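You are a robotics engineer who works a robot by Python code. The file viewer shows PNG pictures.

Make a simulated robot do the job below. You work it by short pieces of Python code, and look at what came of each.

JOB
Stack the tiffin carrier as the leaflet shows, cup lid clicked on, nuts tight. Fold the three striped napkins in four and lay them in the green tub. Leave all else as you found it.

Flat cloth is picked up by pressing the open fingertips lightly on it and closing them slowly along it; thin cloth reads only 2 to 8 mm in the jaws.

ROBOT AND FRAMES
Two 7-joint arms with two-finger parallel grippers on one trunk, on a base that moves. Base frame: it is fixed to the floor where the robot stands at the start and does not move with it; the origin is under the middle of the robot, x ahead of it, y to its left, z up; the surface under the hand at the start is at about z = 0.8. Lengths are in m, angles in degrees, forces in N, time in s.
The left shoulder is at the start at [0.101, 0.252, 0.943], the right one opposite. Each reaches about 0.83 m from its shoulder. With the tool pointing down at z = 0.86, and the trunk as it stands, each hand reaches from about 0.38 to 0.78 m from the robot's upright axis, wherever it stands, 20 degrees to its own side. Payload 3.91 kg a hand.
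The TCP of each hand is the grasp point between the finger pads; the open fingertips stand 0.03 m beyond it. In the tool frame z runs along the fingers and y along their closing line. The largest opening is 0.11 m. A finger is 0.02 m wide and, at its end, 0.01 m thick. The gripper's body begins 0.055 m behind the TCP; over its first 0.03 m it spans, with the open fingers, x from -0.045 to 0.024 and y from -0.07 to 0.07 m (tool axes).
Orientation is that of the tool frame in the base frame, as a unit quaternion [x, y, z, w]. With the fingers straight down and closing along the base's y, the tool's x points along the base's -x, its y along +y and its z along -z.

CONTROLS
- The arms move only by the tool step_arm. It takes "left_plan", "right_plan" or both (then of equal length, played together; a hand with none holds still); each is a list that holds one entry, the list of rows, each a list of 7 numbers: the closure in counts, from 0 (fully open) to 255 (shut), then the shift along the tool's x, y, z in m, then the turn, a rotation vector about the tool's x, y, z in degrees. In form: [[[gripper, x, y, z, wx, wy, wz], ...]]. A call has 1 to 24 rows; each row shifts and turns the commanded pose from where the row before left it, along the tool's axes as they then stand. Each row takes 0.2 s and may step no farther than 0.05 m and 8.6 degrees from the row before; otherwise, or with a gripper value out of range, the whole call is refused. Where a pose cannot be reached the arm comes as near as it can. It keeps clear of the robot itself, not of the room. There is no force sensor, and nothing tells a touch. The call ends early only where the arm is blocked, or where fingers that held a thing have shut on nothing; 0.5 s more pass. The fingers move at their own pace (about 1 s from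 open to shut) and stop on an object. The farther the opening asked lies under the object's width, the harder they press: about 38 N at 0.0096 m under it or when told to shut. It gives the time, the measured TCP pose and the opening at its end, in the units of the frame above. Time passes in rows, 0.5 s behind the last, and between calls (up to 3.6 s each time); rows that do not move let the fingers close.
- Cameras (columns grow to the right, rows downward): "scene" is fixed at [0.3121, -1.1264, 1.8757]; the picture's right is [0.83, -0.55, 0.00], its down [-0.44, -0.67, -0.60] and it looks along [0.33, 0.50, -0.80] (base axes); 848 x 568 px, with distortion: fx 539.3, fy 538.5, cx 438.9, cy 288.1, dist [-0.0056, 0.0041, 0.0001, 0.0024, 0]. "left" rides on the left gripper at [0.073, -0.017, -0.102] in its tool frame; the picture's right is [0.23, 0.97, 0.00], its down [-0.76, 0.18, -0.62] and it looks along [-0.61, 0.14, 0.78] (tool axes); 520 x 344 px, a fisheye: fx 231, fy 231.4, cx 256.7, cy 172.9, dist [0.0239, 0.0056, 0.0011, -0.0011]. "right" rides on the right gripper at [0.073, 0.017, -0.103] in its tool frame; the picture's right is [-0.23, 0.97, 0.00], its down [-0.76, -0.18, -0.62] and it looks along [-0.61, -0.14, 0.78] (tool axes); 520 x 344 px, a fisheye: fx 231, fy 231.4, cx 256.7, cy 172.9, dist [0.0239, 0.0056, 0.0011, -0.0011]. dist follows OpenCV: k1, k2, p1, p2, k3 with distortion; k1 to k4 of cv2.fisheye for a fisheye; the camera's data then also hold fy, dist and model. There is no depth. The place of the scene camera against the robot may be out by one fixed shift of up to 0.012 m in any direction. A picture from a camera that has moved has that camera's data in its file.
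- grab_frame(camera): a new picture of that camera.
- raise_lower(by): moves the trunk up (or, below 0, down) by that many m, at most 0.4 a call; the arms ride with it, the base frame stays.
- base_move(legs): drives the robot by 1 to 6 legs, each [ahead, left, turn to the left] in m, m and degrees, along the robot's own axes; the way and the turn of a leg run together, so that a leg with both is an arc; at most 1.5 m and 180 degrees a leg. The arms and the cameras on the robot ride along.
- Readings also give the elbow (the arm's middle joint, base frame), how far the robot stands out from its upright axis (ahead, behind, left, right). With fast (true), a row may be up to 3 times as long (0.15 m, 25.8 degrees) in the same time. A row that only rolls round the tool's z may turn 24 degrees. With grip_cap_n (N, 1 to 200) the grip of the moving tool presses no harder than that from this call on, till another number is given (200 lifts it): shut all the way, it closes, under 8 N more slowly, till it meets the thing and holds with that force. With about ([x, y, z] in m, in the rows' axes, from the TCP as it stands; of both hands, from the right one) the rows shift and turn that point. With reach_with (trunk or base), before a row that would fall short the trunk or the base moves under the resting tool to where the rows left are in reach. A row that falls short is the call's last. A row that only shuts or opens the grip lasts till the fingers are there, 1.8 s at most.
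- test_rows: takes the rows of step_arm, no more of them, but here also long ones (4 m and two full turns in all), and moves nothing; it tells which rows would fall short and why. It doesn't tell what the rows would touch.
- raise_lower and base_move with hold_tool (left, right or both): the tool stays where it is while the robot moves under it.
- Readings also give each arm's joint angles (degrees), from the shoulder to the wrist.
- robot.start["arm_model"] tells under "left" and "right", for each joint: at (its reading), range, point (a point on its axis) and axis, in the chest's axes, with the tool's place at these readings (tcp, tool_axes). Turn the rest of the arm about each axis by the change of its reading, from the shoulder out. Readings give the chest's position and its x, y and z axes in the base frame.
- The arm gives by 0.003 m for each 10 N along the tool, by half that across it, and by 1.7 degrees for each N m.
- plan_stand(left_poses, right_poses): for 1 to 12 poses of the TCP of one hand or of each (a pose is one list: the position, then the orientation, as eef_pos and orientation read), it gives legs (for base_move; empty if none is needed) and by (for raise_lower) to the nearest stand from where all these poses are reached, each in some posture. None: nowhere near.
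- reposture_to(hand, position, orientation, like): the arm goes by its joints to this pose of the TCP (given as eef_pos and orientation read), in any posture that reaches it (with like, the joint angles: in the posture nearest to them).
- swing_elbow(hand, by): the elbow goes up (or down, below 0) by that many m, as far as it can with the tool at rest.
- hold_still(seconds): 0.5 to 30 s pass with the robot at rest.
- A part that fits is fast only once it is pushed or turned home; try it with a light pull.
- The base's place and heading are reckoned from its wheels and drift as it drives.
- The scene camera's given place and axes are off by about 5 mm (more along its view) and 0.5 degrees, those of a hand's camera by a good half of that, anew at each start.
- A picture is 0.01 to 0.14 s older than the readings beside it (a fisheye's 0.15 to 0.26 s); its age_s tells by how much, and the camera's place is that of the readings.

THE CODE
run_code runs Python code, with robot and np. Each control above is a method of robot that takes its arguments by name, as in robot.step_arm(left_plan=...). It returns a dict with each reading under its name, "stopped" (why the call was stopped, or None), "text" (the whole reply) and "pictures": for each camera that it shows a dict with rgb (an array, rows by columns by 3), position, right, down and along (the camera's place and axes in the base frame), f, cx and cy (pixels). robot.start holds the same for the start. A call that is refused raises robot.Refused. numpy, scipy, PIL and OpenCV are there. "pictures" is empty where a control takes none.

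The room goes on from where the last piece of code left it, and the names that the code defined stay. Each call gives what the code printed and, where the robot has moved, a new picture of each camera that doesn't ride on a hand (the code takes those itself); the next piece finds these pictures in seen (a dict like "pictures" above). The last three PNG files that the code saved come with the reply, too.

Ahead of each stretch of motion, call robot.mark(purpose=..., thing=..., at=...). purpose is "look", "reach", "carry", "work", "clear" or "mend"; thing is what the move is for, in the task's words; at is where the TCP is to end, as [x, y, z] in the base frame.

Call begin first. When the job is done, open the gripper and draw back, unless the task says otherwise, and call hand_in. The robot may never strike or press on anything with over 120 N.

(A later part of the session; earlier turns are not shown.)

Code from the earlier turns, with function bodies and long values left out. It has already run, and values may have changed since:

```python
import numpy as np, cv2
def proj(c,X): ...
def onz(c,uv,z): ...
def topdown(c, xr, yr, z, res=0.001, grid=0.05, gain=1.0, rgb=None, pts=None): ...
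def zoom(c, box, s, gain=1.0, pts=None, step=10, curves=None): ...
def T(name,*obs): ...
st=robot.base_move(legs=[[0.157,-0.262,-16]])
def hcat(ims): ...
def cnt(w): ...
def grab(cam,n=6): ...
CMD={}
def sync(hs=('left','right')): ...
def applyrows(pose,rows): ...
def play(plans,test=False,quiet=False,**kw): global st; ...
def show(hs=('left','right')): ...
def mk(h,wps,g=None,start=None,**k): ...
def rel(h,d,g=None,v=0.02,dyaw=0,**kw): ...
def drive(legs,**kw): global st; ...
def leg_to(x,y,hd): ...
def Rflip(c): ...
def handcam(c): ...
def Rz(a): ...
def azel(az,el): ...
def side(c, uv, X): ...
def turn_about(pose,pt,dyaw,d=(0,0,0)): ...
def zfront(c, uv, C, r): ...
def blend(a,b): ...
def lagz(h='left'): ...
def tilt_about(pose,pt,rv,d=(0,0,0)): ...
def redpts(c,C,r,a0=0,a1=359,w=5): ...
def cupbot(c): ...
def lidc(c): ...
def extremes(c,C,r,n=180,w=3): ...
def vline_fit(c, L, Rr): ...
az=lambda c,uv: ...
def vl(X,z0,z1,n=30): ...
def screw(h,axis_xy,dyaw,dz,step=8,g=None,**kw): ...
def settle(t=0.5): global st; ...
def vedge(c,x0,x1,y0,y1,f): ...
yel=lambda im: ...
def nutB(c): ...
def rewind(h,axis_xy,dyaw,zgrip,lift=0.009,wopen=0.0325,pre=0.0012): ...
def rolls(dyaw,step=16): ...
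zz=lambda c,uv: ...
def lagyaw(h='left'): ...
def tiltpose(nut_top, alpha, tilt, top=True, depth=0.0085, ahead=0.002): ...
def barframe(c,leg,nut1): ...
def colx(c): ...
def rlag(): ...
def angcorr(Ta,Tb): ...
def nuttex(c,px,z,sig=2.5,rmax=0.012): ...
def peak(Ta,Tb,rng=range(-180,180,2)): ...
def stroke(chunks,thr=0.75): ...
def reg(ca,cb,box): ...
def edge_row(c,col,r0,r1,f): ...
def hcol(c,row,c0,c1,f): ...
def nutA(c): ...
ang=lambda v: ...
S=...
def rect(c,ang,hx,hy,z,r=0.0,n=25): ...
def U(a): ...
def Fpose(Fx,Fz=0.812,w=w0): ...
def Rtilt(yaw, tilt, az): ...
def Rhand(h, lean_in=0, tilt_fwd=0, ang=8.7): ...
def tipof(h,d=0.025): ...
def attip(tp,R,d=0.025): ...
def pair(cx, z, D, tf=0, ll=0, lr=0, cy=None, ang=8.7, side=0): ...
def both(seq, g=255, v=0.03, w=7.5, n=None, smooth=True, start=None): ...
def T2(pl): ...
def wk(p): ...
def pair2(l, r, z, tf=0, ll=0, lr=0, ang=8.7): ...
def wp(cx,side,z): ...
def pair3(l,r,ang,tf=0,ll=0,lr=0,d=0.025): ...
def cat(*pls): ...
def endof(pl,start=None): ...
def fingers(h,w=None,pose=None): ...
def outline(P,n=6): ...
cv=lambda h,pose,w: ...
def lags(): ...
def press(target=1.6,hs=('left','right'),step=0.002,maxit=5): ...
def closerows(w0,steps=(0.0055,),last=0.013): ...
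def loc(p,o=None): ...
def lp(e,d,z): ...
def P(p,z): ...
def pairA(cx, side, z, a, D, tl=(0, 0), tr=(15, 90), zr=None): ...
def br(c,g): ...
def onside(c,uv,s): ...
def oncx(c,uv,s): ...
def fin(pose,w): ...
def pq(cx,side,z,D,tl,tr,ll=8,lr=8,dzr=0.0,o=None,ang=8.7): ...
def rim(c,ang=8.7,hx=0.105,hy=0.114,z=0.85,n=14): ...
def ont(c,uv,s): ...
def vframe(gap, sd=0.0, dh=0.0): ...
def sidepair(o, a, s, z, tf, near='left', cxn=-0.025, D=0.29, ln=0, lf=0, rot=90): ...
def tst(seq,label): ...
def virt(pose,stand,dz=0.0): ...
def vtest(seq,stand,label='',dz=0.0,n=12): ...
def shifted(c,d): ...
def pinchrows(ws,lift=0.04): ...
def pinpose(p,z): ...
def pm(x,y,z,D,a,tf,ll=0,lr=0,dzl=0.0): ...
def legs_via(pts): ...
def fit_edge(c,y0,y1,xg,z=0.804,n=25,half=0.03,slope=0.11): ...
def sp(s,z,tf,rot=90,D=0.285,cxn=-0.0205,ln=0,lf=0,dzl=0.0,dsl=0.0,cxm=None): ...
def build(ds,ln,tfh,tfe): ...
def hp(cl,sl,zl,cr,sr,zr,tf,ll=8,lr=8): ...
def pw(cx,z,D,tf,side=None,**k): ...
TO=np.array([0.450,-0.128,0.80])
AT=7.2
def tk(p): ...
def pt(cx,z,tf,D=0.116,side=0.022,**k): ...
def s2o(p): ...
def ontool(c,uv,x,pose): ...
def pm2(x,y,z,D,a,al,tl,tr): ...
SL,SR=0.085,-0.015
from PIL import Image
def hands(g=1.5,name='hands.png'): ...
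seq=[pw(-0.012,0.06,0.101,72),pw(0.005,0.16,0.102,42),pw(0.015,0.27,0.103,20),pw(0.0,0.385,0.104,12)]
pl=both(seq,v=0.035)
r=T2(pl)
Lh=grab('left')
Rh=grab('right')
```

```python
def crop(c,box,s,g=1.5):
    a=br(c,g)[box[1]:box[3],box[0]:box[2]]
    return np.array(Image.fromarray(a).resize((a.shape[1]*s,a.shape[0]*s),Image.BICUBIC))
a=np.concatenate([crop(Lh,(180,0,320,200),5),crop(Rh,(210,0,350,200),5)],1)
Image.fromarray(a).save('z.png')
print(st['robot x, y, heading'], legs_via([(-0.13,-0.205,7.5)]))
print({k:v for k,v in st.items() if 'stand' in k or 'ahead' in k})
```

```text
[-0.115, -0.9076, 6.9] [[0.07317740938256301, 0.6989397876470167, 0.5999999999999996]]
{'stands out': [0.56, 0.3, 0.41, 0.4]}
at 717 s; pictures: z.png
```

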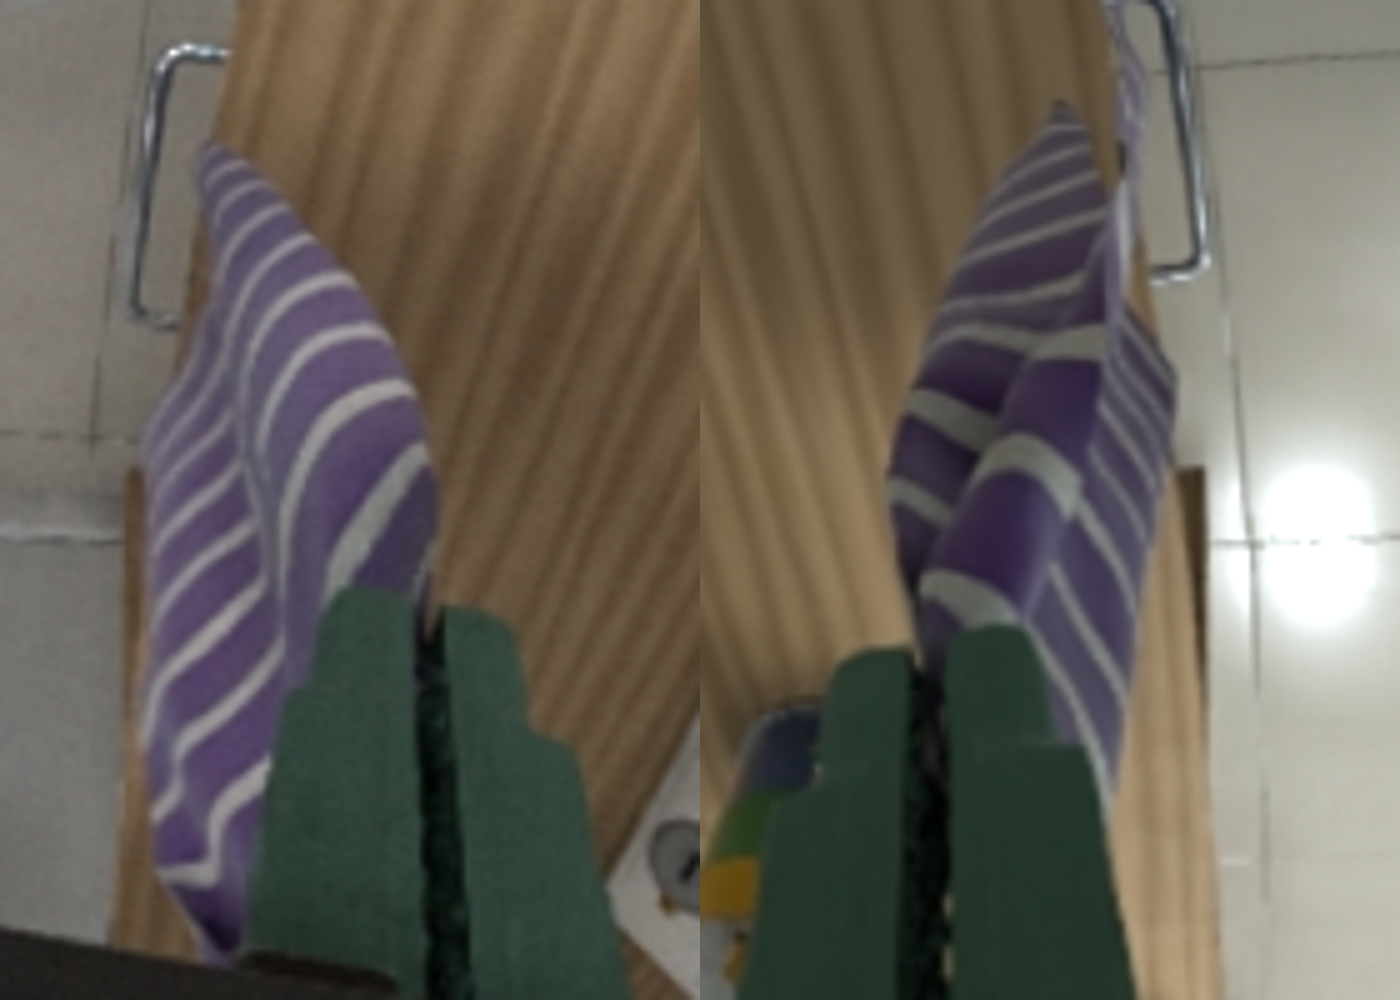

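```python
robot.mark(purpose='carry',thing='purple striped napkin',at=[0.376,-0.185,1.21])
drive(legs_via([(-0.13,-0.205,7.5)]))
settle(1.0); sync(); show()
print(st['robot x, y, heading'])
Lh=grab('left');Rh=grab('right');hands()
```

```text
[-0.1381, -0.1895, 7.8] None
left [ 0.3604 -0.0633  1.2094] yaw -85.7 z [ 0.224 -0.116 -0.968] w 0.0023 | lag mm [0. 0. 0.] deg [0. 0. 0.] | q [142.7, 20.5, -74.9, 84.2, 103.3, -102.4, -23.5] elb [0.173, 0.194, 1.256]
right [ 0.3718 -0.1723  1.209 ] yaw 97.9 z [ 0.191  0.162 -0.968] w 0.003 | lag mm [0. 0. 0.] deg [0. 0. 0.] | q [142.2, 18.3, -74.1, 83.5, 102.2, -103.2, -19.4] elb [0.264, -0.47, 1.256]
[-0.1381, -0.1894, 7.8]
at 725 s; pictures: scene, hands.png
```

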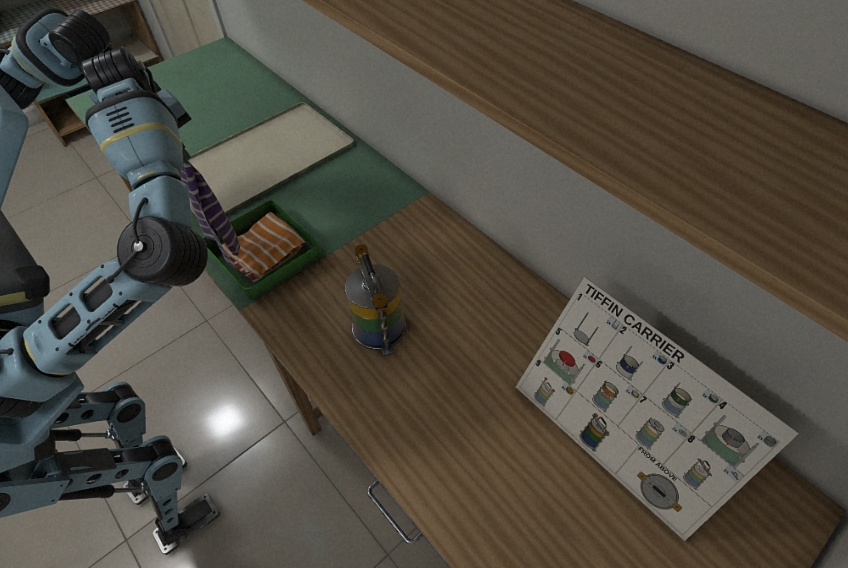

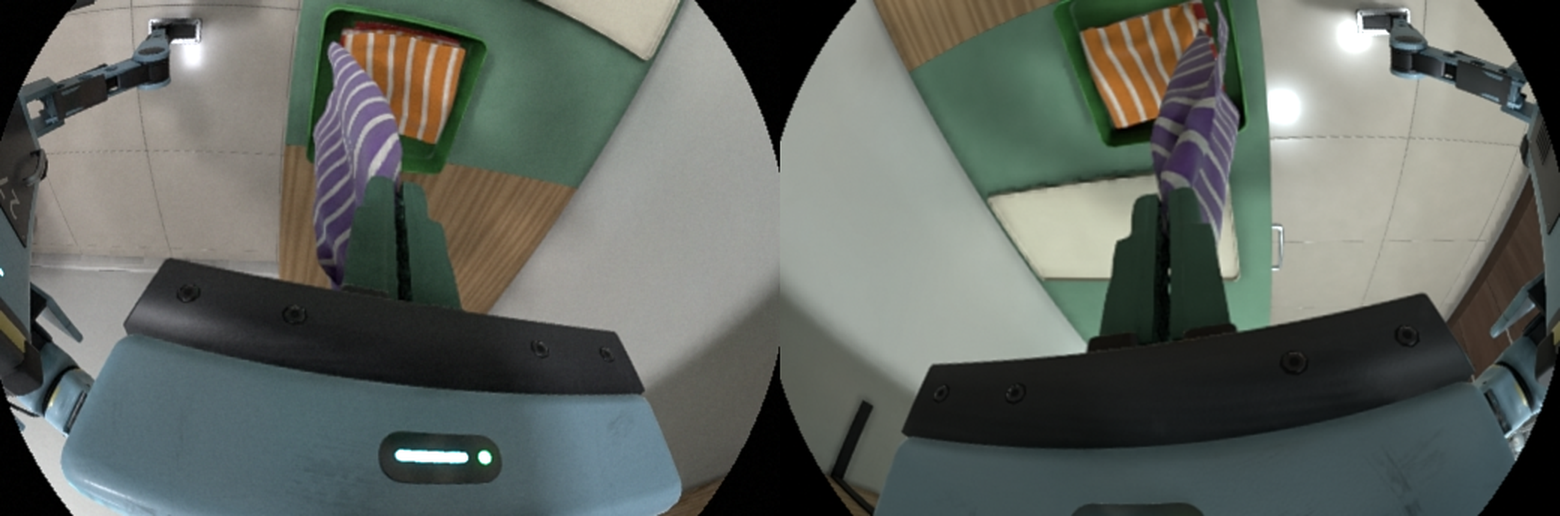

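```python
ims=[topdown(c,(0.28,0.62),(-0.30,0.06),0.853,res=0.0005,gain=1.5,pts=rim(TO,AT)) for c in (Lh,Rh)]
ims=[np.array(i) for i in ims]
Image.fromarray(hcat(ims)).save('td.png')
a=hcat([np.array(zoom(Lh,(190,0,340,130),5,gain=1.6)),np.array(zoom(Rh,(175,0,325,130),5,gain=1.6))])
Image.fromarray(a).save('z.png')
```

```text
at 725 s; pictures: td.png, z.png
```

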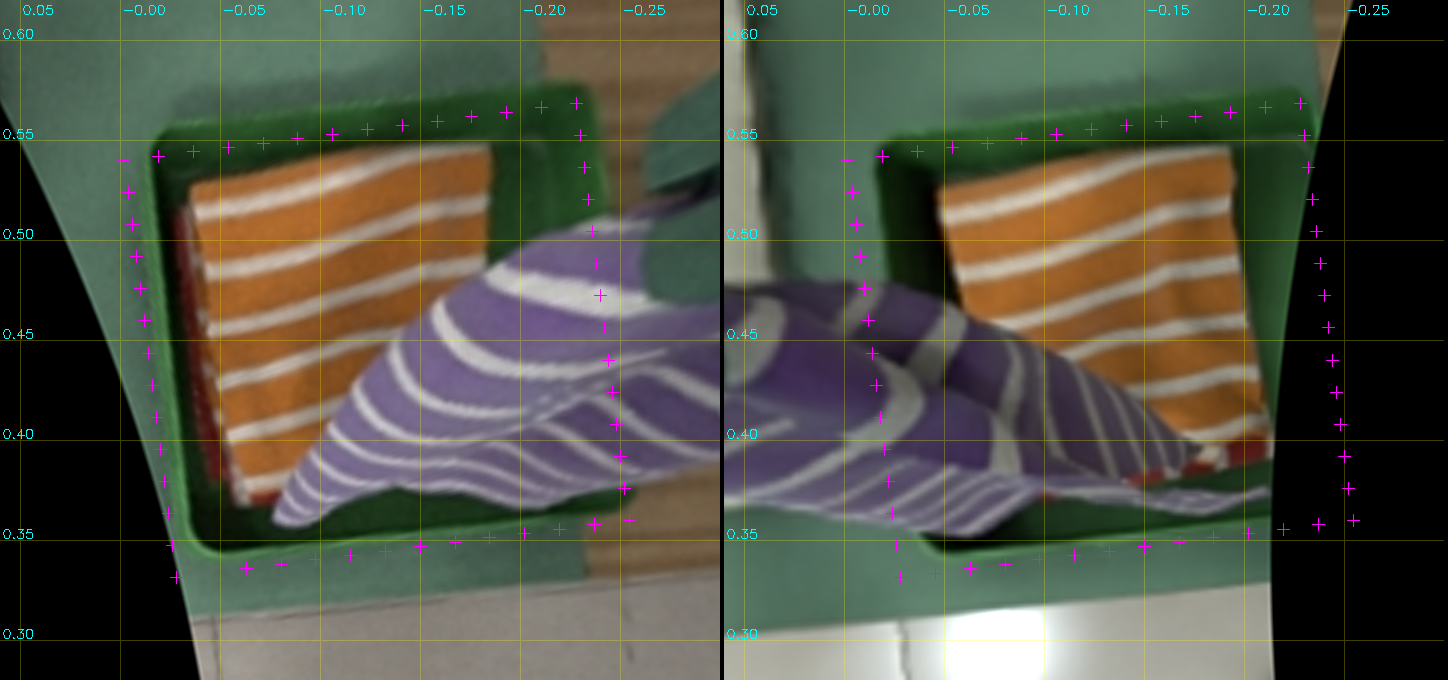

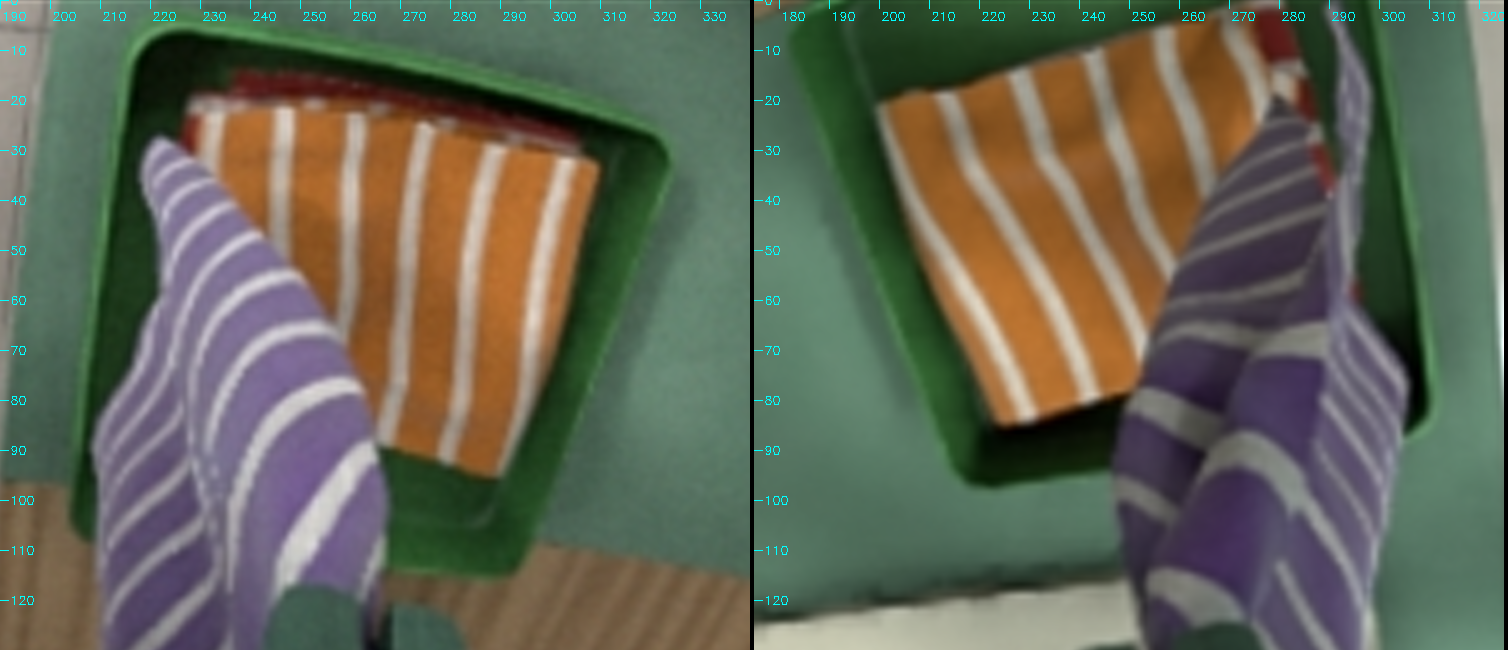

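```python
TO=np.array([0.458,-0.135,0.80]); AT=6.6
X=T('left corner',(Lh,(221.5,28)),(Rh,(305.5,78))); print(tk(X))
for z in (0.885,0.90):
    print(z,'L corner',tk(onz(Lh,(221.5,28),z)),'L right end',tk(onz(Lh,(209,88),z)),'R far-layer corner',tk(onz(Rh,(281,19),z)),'R near-layer',tk(onz(Rh,(291,0),z)),tk(onz(Rh,(298,20),z)))
for h in ('left','right'): print(h,tk(tipof(*CMD[h])) if True else '')
for nm,a_,b_ in [('or far left',(309.5,33),(224,85)),('or far right',(289,95),(200,21))]:
    print(tk(T(nm,(Lh,a_),(Rh,b_))))
S=grab('scene')
Image.fromarray(np.array(zoom(S,(170,140,330,310),6,gain=1.8))).save('z.png')
ims=[np.array(topdown(c,(0.28,0.62),(-0.30,0.06),0.853,res=0.0005,gain=1.5,pts=rim(TO,AT))) for c in (Lh,Rh)]
Image.fromarray(hcat(ims)).save('td.png')
```

```text
left corner [ 0.3546 -0.0718  0.8822] [array([-1.4, -0.1]), array([-1.2,  0.2])]
[-0.0954  0.0746  0.0822]
0.885 L corner [-0.0933  0.0753  0.085 ] L right end [-0.1008 -0.045   0.085 ] R far-layer corner [-0.0731 -0.0417  0.085 ] R near-layer [-0.095 -0.071  0.085] [-0.1003 -0.0359  0.085 ]
0.9 L corner [-0.0945  0.0787  0.1   ] L right end [-0.1017 -0.0372  0.1   ] R far-layer corner [-0.075  -0.0443  0.1   ] R near-layer [-0.096  -0.0725  0.1   ] [-0.1011 -0.0388  0.1   ]
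Traceback (most recent call last):
  File "code320", line 5, in <module>
    for h in ('left','right'): print(h,tk(tipof(*CMD[h])) if True else '')
                                          ~~~~~^^^^^^^^^
  File "code176", line 6, in tipof
    def tipof(h,d=0.025): p,R=cur(h); return p+R.apply([0,0,d])
                              ~~~^^^
numpy._core._exceptions._UFuncNoLoopError: ufunc 'add' did not contain a loop with signature matching types (dtype('float64'), dtype('<U8')) -> None
at 725 s; pictures: none, as the robot has not moved
```

```python
for h in ('left','right'): print(h,tk(tipof(h)))
for nm,a_,b_ in [('or far left',(309.5,33),(224,85)),('or far right',(289,95),(200,21))]:
    print(tk(T(nm,(Lh,a_),(Rh,b_))))
S=grab('scene')
Image.fromarray(np.array(zoom(S,(170,140,330,310),6,gain=1.8))).save('z.png')
ims=[np.array(topdown(c,(0.28,0.62),(-0.30,0.06),0.853,res=0.0005,gain=1.5,pts=rim(TO,AT))) for c in (Lh,Rh)]
Image.fromarray(hcat(ims)).save('td.png')
```

```text
left [-0.0835  0.0789  0.3852]
right [-0.0847 -0.0237  0.3848]
or far left [ 0.5339 -0.0379  0.8358] [array([-0.6, -0.2]), array([-0.5,  0.2])]
[0.0865 0.0878 0.0358]
or far right [ 0.5521 -0.19    0.8391] [array([-0.1, -0. ]), array([-0.1,  0. ])]
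[ 0.0872 -0.0654  0.0391]
at 725 s; pictures: z.png, td.png
```

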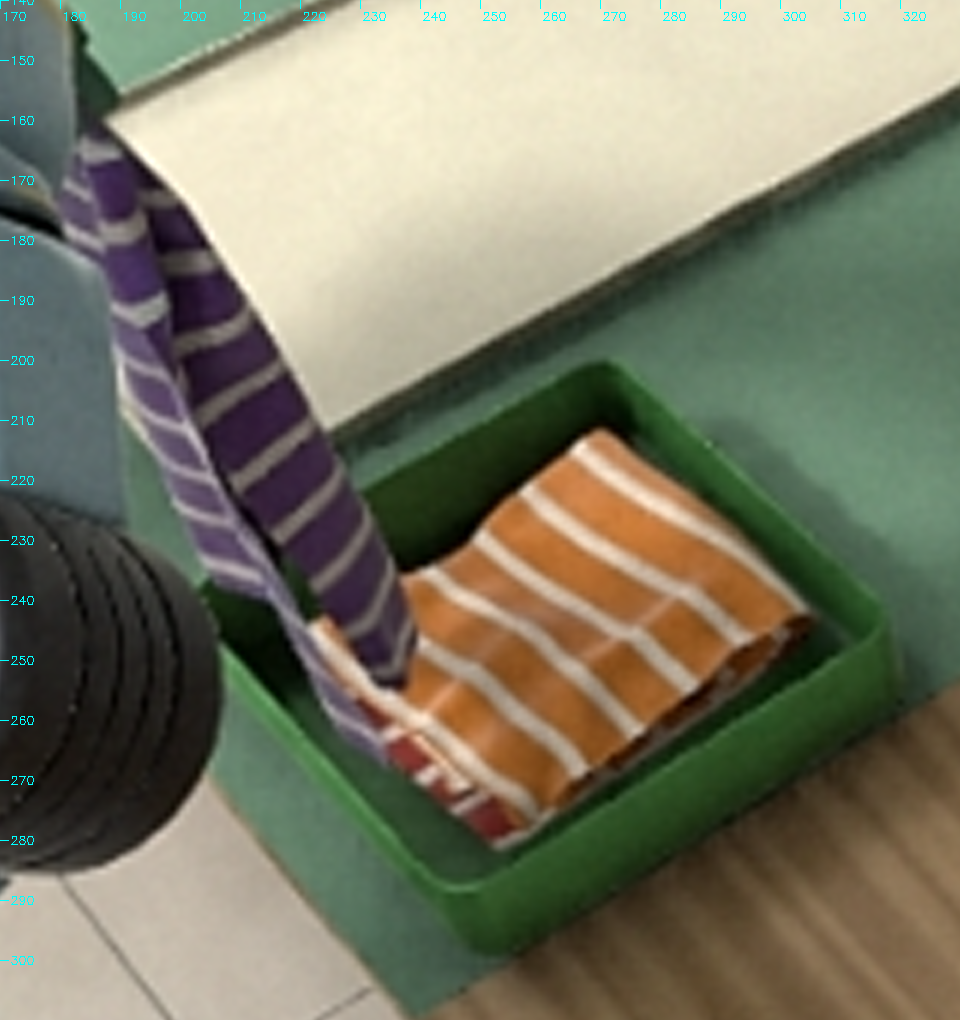

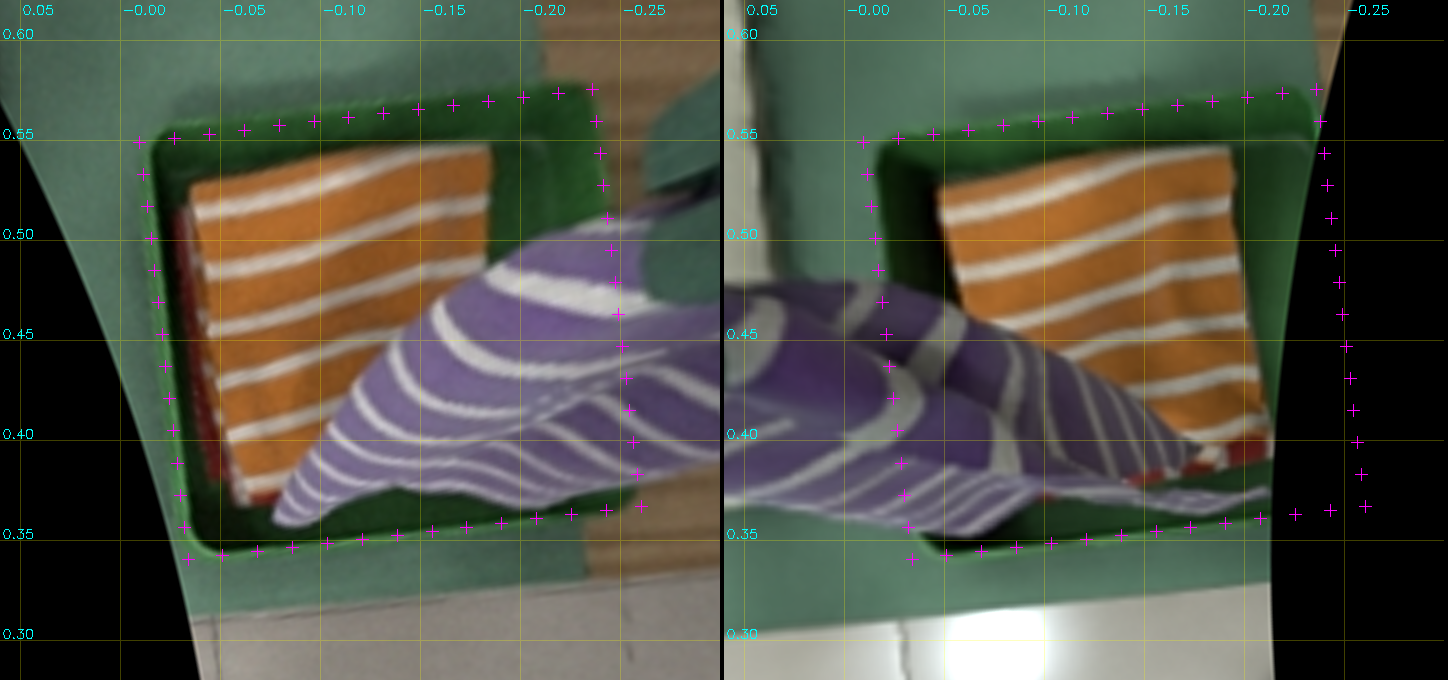

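```python
A_=np.array([0.5339,-0.0379,0.8358]);B_=np.array([0.5521,-0.19,0.8391])
dA=onz(S,(269.5,211.5),A_[2])-A_; dB=onz(S,(304.5,243),B_[2])-B_
print(dA,dB)
S2=dict(S); S2['position']=np.array(S['position'])-(dA+dB)/2
print(tk(T('far layer corner',(S2,(236,254)),(Rh,(281,19)))))
print(tk(T('near layer corner',(S2,(235,267)),(Rh,(290,-3)))))
print(tk(T('left corner',(S2,(205,238)),(Lh,(221.5,28)))), proj(S2,X))
print(tk(T('left corner',(S2,(214,240)),(Lh,(209,88)))))
```

```text
[-2.87484736e-02  3.75314339e-02  1.11022302e-16] [-0.01692694  0.02883114  0.        ]
far layer corner [ 0.3914 -0.1861  0.893 ] [array([-0.8,  0.5]), array([-1.3,  0.1])]
[-0.072  -0.0432  0.093 ]
near layer corner [ 0.3748 -0.2221  0.8916] [array([-0.9,  0.4]), array([-1.4,  0.1])]
[-0.0926 -0.077   0.0916]
left corner [ 0.3531 -0.0733  0.8751] [array([ 1.7, -0.9]), array([-2.6, -0.5])]
[-0.0971  0.0734  0.0751] [206.11387749 234.53415591]
left corner [ 0.3597 -0.1633  0.9403] [array([-1.3,  0.7]), array([2. , 0.3])]
[-0.1009 -0.0168  0.1403]
at 725 s; pictures: none, as the robot has not moved
```

```python
K=dict(D=0.105,side=0.019,dzr=-0.007)
seq=[pt(-0.072,0.348,12,**K)]
pl=both(seq,v=0.015)
full=[pt(-0.072,0.348,12,**K),pt(-0.062,0.323,13,**K),pt(-0.025,0.300,16,**K),pt(0.02,0.262,20,**K),pt(0.078,0.215,24,**K),pt(0.145,0.178,26,**K)]
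print(T2(both(full,v=0.025)))
robot.mark(purpose='carry',thing='purple striped napkin',at=[float(x) for x in seq[-1]['right'][0]])
play(pl); settle(1.0)
Lh=grab('left');Rh=grab('right');S=grab('scene')
a=hcat([np.array(zoom(Lh,(190,0,340,160),5,gain=1.6)),np.array(zoom(Rh,(175,0,325,160),5,gain=1.6))])
Image.fromarray(a).save('z.png')
Image.fromarray(np.array(zoom(S,(170,140,330,310),6,gain=1.8))).save('s.png')
```

```text
15 rows: every row is in reach
True
left [ 0.3722 -0.0699  1.1715] yaw -85.2 z [ 0.225 -0.115 -0.968] w 0.0023 | lag mm [-0.5 -0.5 -0.7] deg [-0.  -0.3 -0.1] | q [138.8, 20.5, -76.3, 86.6, 100.1, -99.2, -22.3] elb [0.182, 0.1961, 1.2361]
right [ 0.3858 -0.18    1.1654] yaw 98.4 z [ 0.189  0.164 -0.968] w 0.003 | lag mm [0.2 0.6 0.2] deg [ 0.1 -0.   0.1] | q [137.4, 21.2, -75.2, 88.0, 98.9, -99.8, -20.0] elb [0.273, -0.4851, 1.2279]
at 727 s; pictures: scene, z.png, s.png
```

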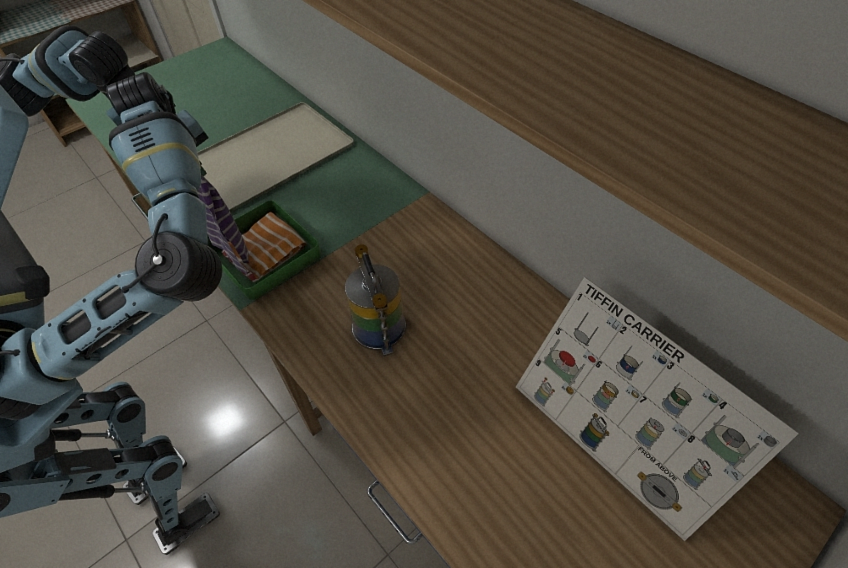

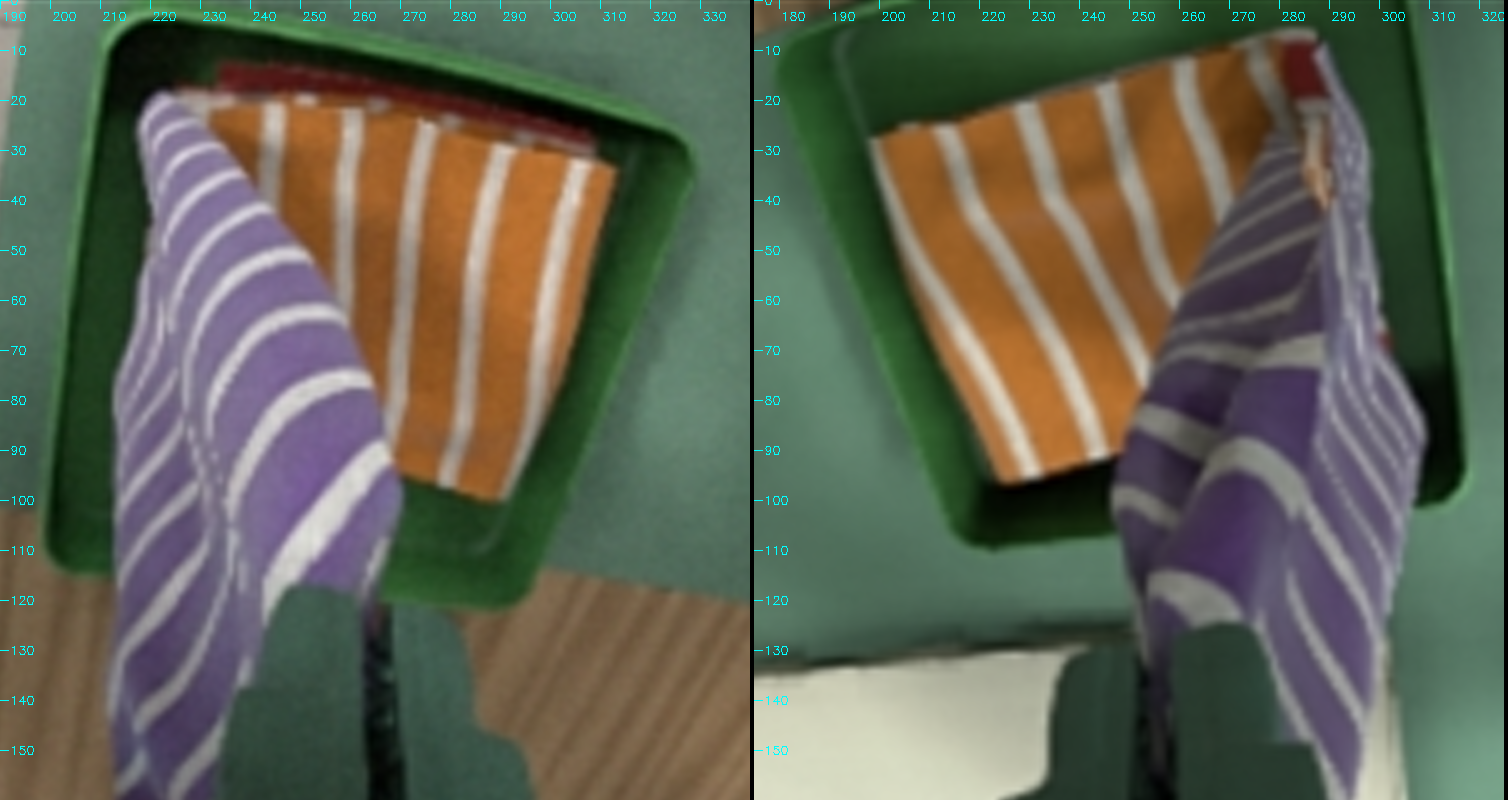

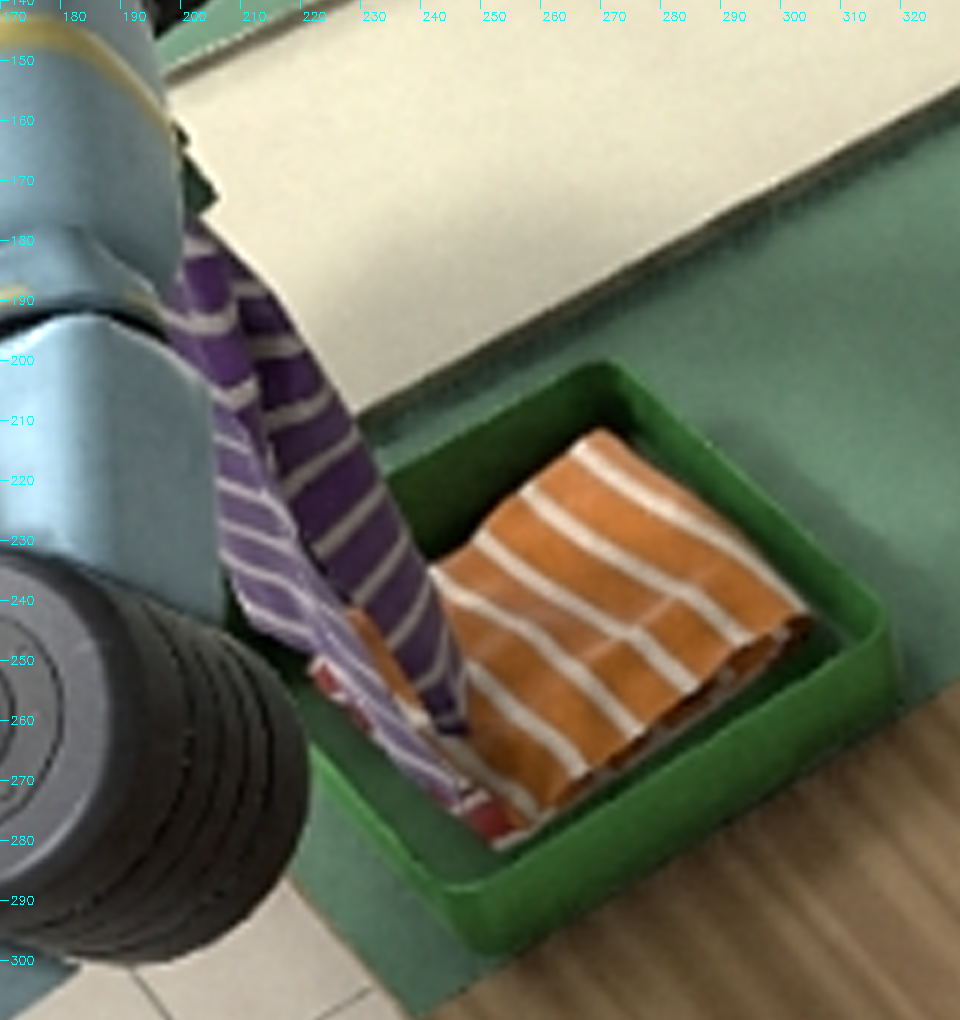

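```python
S2=dict(S); S2['position']=np.array(S['position'])-(dA+dB)/2
print(tk(T('left corner',(Lh,(221,19)),(Rh,(309,85)))))
print(tk(T('far layer corner',(S2,(247,262)),(Rh,(281,25)))))
print(tk(T('near layer corner',(S2,(247,275)),(Rh,(287.5,9)))))
print('stack near corners',tk(onz(Rh,(287,7),0.822)),tk(onz(Lh,(224,18),0.822)))
```

```text
left corner [ 0.3612 -0.0648  0.8389] [array([-1.7, -0.2]), array([-1.5,  0.2])]
[-0.0881  0.0809  0.0389]
far layer corner [ 0.4068 -0.1831  0.8492] [array([-1. ,  0.6]), array([-1.7,  0.2])]
[-0.0564 -0.0419  0.0492]
near layer corner [ 0.3941 -0.2077  0.8335] [array([-0.4,  0.2]), array([-0.6,  0. ])]
[-0.0719 -0.0648  0.0335]
stack near corners [-0.0717 -0.0668  0.022 ] [-0.079   0.0804  0.022 ]
at 727 s; pictures: none, as the robot has not moved
```

```python
seq=[pt(-0.060,0.328,13,**K),pt(-0.025,0.302,16,**K),pt(0.02,0.263,20,**K),pt(0.078,0.215,24,**K),pt(0.140,0.180,26,**K)]
pl=both(seq,v=0.02)
robot.mark(purpose='work',thing='purple striped napkin',at=[float(x) for x in seq[-1]['right'][0]])
play(pl); settle(0.6)
Lh=grab('left');Rh=grab('right');S=grab('scene');hands()
Image.fromarray(np.array(zoom(S,(190,160,350,310),6,gain=1.8))).save('s.png')
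```

```text
left [ 0.5775 -0.0477  1.0018] yaw -87.2 z [ 0.445 -0.091 -0.891] w 0.0023 | lag mm [-0.2 -2.  -0.5] deg [-0.1  0.1 -0.3] | q [122.1, 6.7, -85.9, 49.1, 78.7, -71.1, -49.1] elb [0.2261, 0.1199, 1.1399]
right [ 0.5896 -0.1559  0.995 ] yaw 100.3 z [ 0.411  0.195 -0.89 ] w 0.003 | lag mm [-0.9  1.  -0.3] deg [0.3 0.2 0.2] | q [121.1, 9.1, -85.3, 52.5, 77.0, -71.2, -46.2] elb [0.2949, -0.4112, 1.135]
at 732 s; pictures: scene, hands.png, s.png
```

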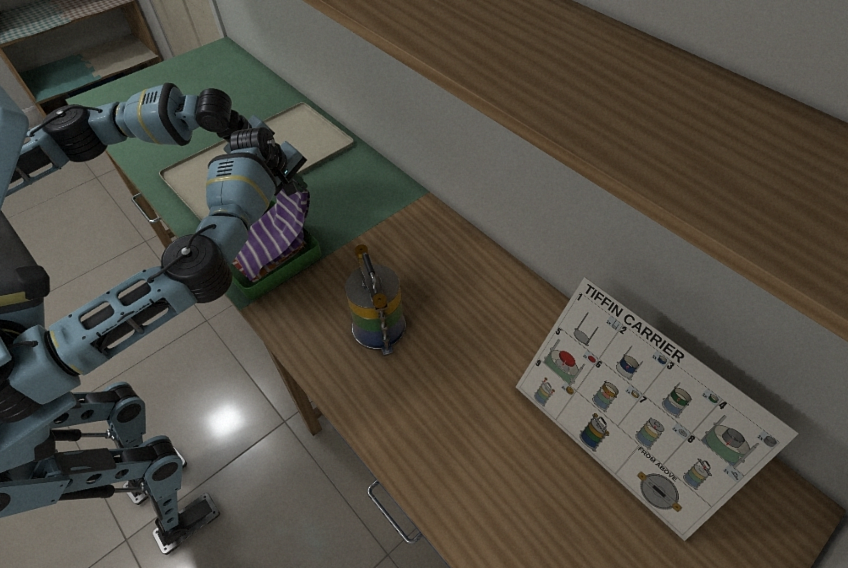

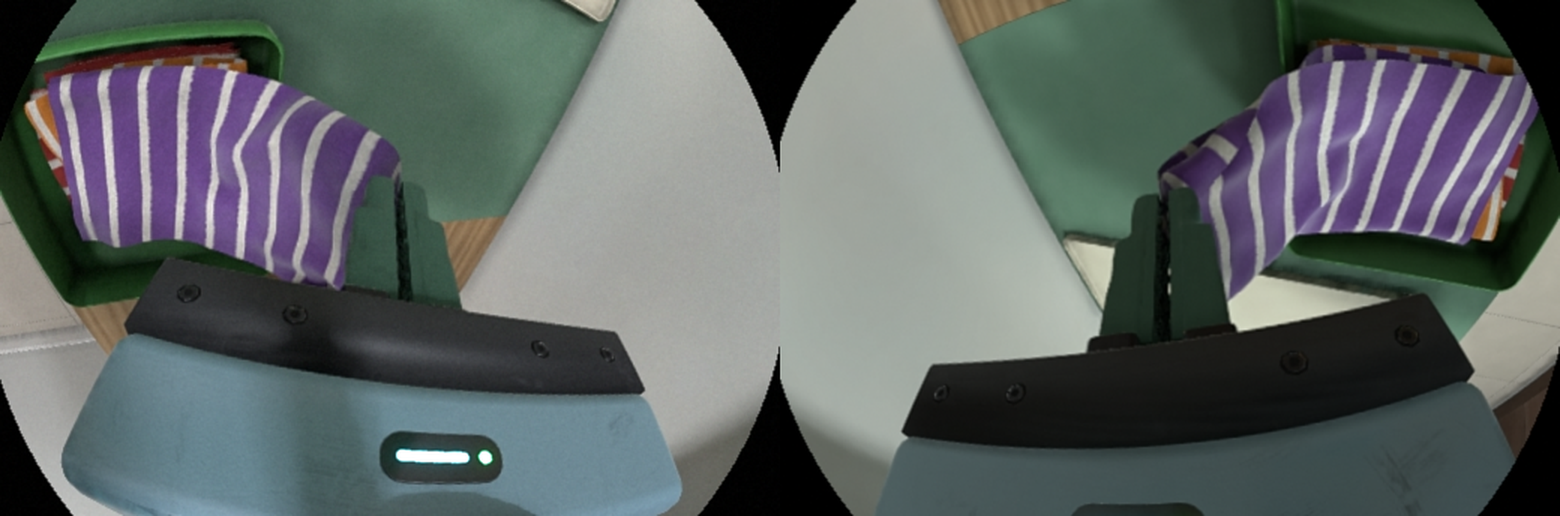

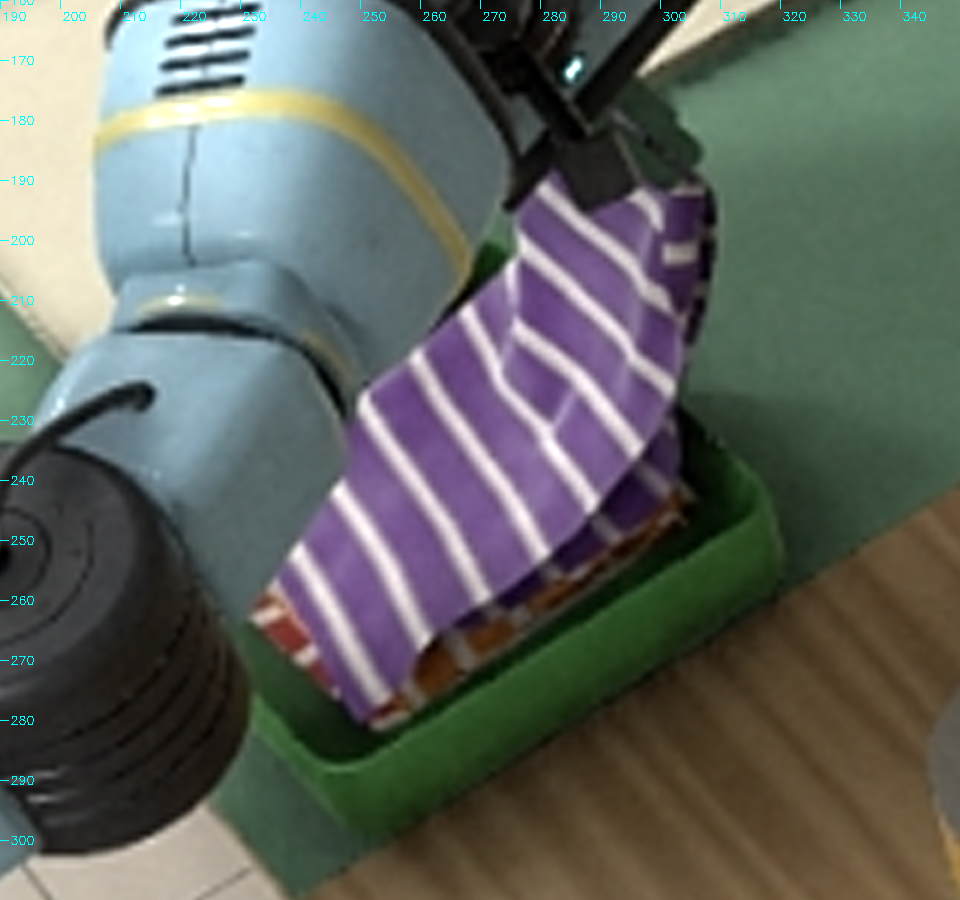

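```python
a=hcat([np.array(zoom(Lh,(5,30,155,190),5,gain=1.5)),np.array(zoom(Rh,(370,20,520,180),5,gain=1.5))])
Image.fromarray(a).save('z.png')
ims=[np.array(topdown(c,(0.32,0.62),(-0.28,0.02),0.83,res=0.0004,gain=1.5,pts=rim(TO,AT,z=0.83))) for c in (Lh,Rh)]
Image.fromarray(hcat(ims)).save('td.png')
```

```text
at 732 s; pictures: z.png, td.png
```

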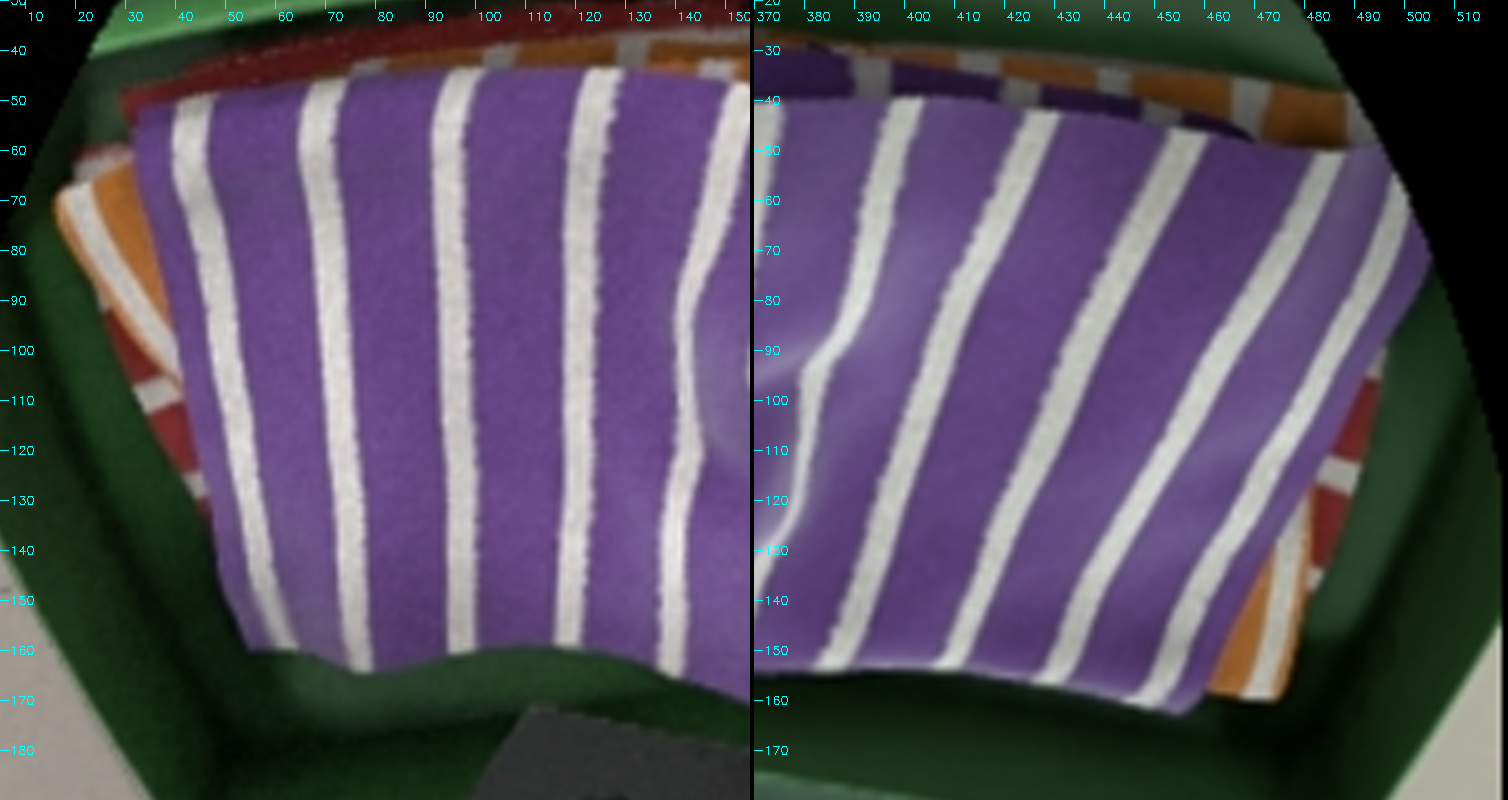

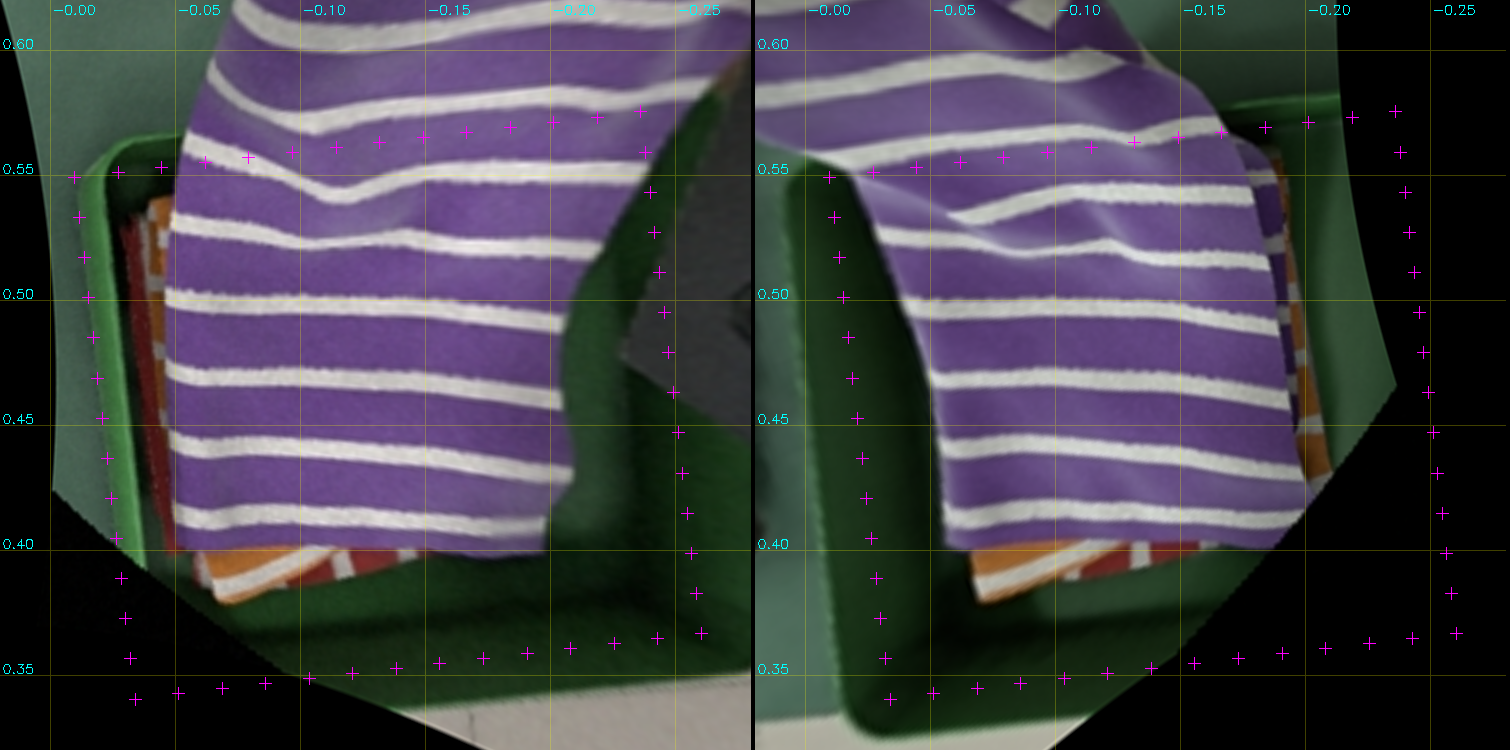

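```python
O2=np.array([0.419,-0.121,0.80]); A2=3.2   # end place of the tips' midpoint
def pe(d,z,tf,dzr=0.0,ds=0.0,a=A2,D=0.106): return pq(d,ds,z,D,tf,tf,o=O2,ang=a,dzr=dzr)
print(tk(O2))
seq=[pe(0.137,0.187,25,-0.007,0.008,5.5),pe(0.087,0.180,26,-0.006,0.004,4.5),pe(0.042,0.152,29,-0.005,0.002,3.8),pe(0.015,0.112,32,-0.003),pe(0.005,0.082,34,-0.001)]
for s in seq: print([tk(s[h][0]+s[h][1].apply([0,0,0.025])) for h in s])
pl=both(seq,v=0.02)
print(T2(both(seq+[pe(0,0.054,35)],v=0.02)))
```

```text
[-0.0371  0.0184  0.    ]
[array([0.101 , 0.0767, 0.187 ]), array([ 0.099 , -0.0292,  0.18  ])]
[array([0.0519, 0.0722, 0.18  ]), array([ 0.048 , -0.0338,  0.174 ])]
[array([0.0075, 0.0713, 0.152 ]), array([ 0.0023, -0.0346,  0.147 ])]
[array([-0.019 ,  0.0704,  0.112 ]), array([-0.0253, -0.0354,  0.109 ])]
[array([-0.029,  0.071,  0.082]), array([-0.0353, -0.0348,  0.081 ])]
15 rows: every row is in reach
True
at 732 s; pictures: scene
```

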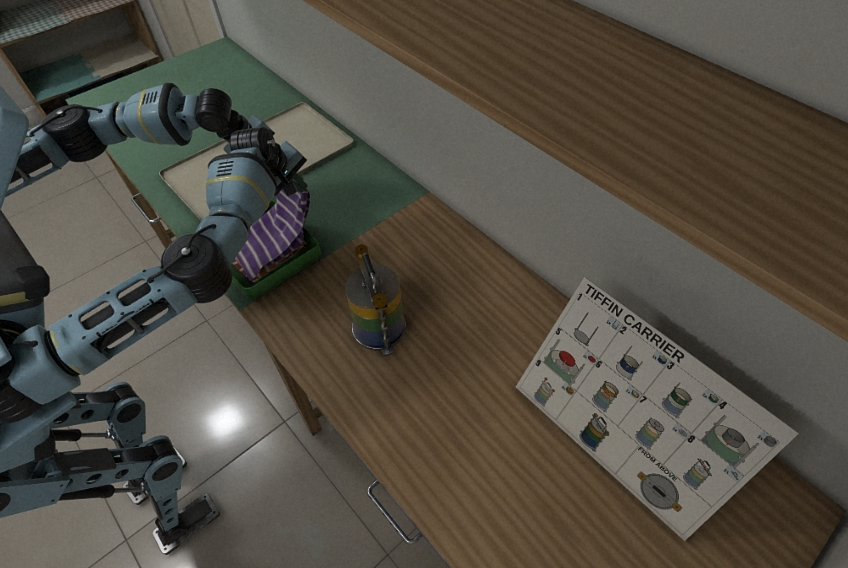

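```python
robot.mark(purpose='work',thing='purple striped napkin',at=[float(x) for x in pe(0,0.054,35)['right'][0]])
play(pl); settle(0.5)
Lh=grab('left');Rh=grab('right');S=grab('scene');hands()
Image.fromarray(np.array(zoom(S,(190,160,350,310),6,gain=1.8))).save('s.png')
ims=[np.array(topdown(c,(0.32,0.62),(-0.28,0.02),0.83,res=0.0004,gain=1.5,pts=rim(TO,AT,z=0.83))) for c in (Lh,Rh)]
Image.fromarray(hcat(ims)).save('td.png')
```

```text
left [ 0.4065 -0.0662  0.9027] yaw -91.5 z [ 0.563 -0.114 -0.819] w 0.0023 | lag mm [-0.5 -1.1  0.2] deg [-0.3 -0.2 -0.2] | q [114.7, 28.4, -95.7, 108.6, 51.7, -69.0, -8.4] elb [0.1831, 0.2389, 1.094]
right [ 0.4133 -0.1769  0.9016] yaw 98.0 z [ 0.541  0.175 -0.822] w 0.003 | lag mm [-0.   1.   0.1] deg [0.2 0.2 0.4] | q [114.6, 27.2, -95.8, 110.0, 50.0, -75.3, 1.1] elb [0.2849, -0.5159, 1.093]
at 735 s; pictures: scene, hands.png, s.png, td.png
```

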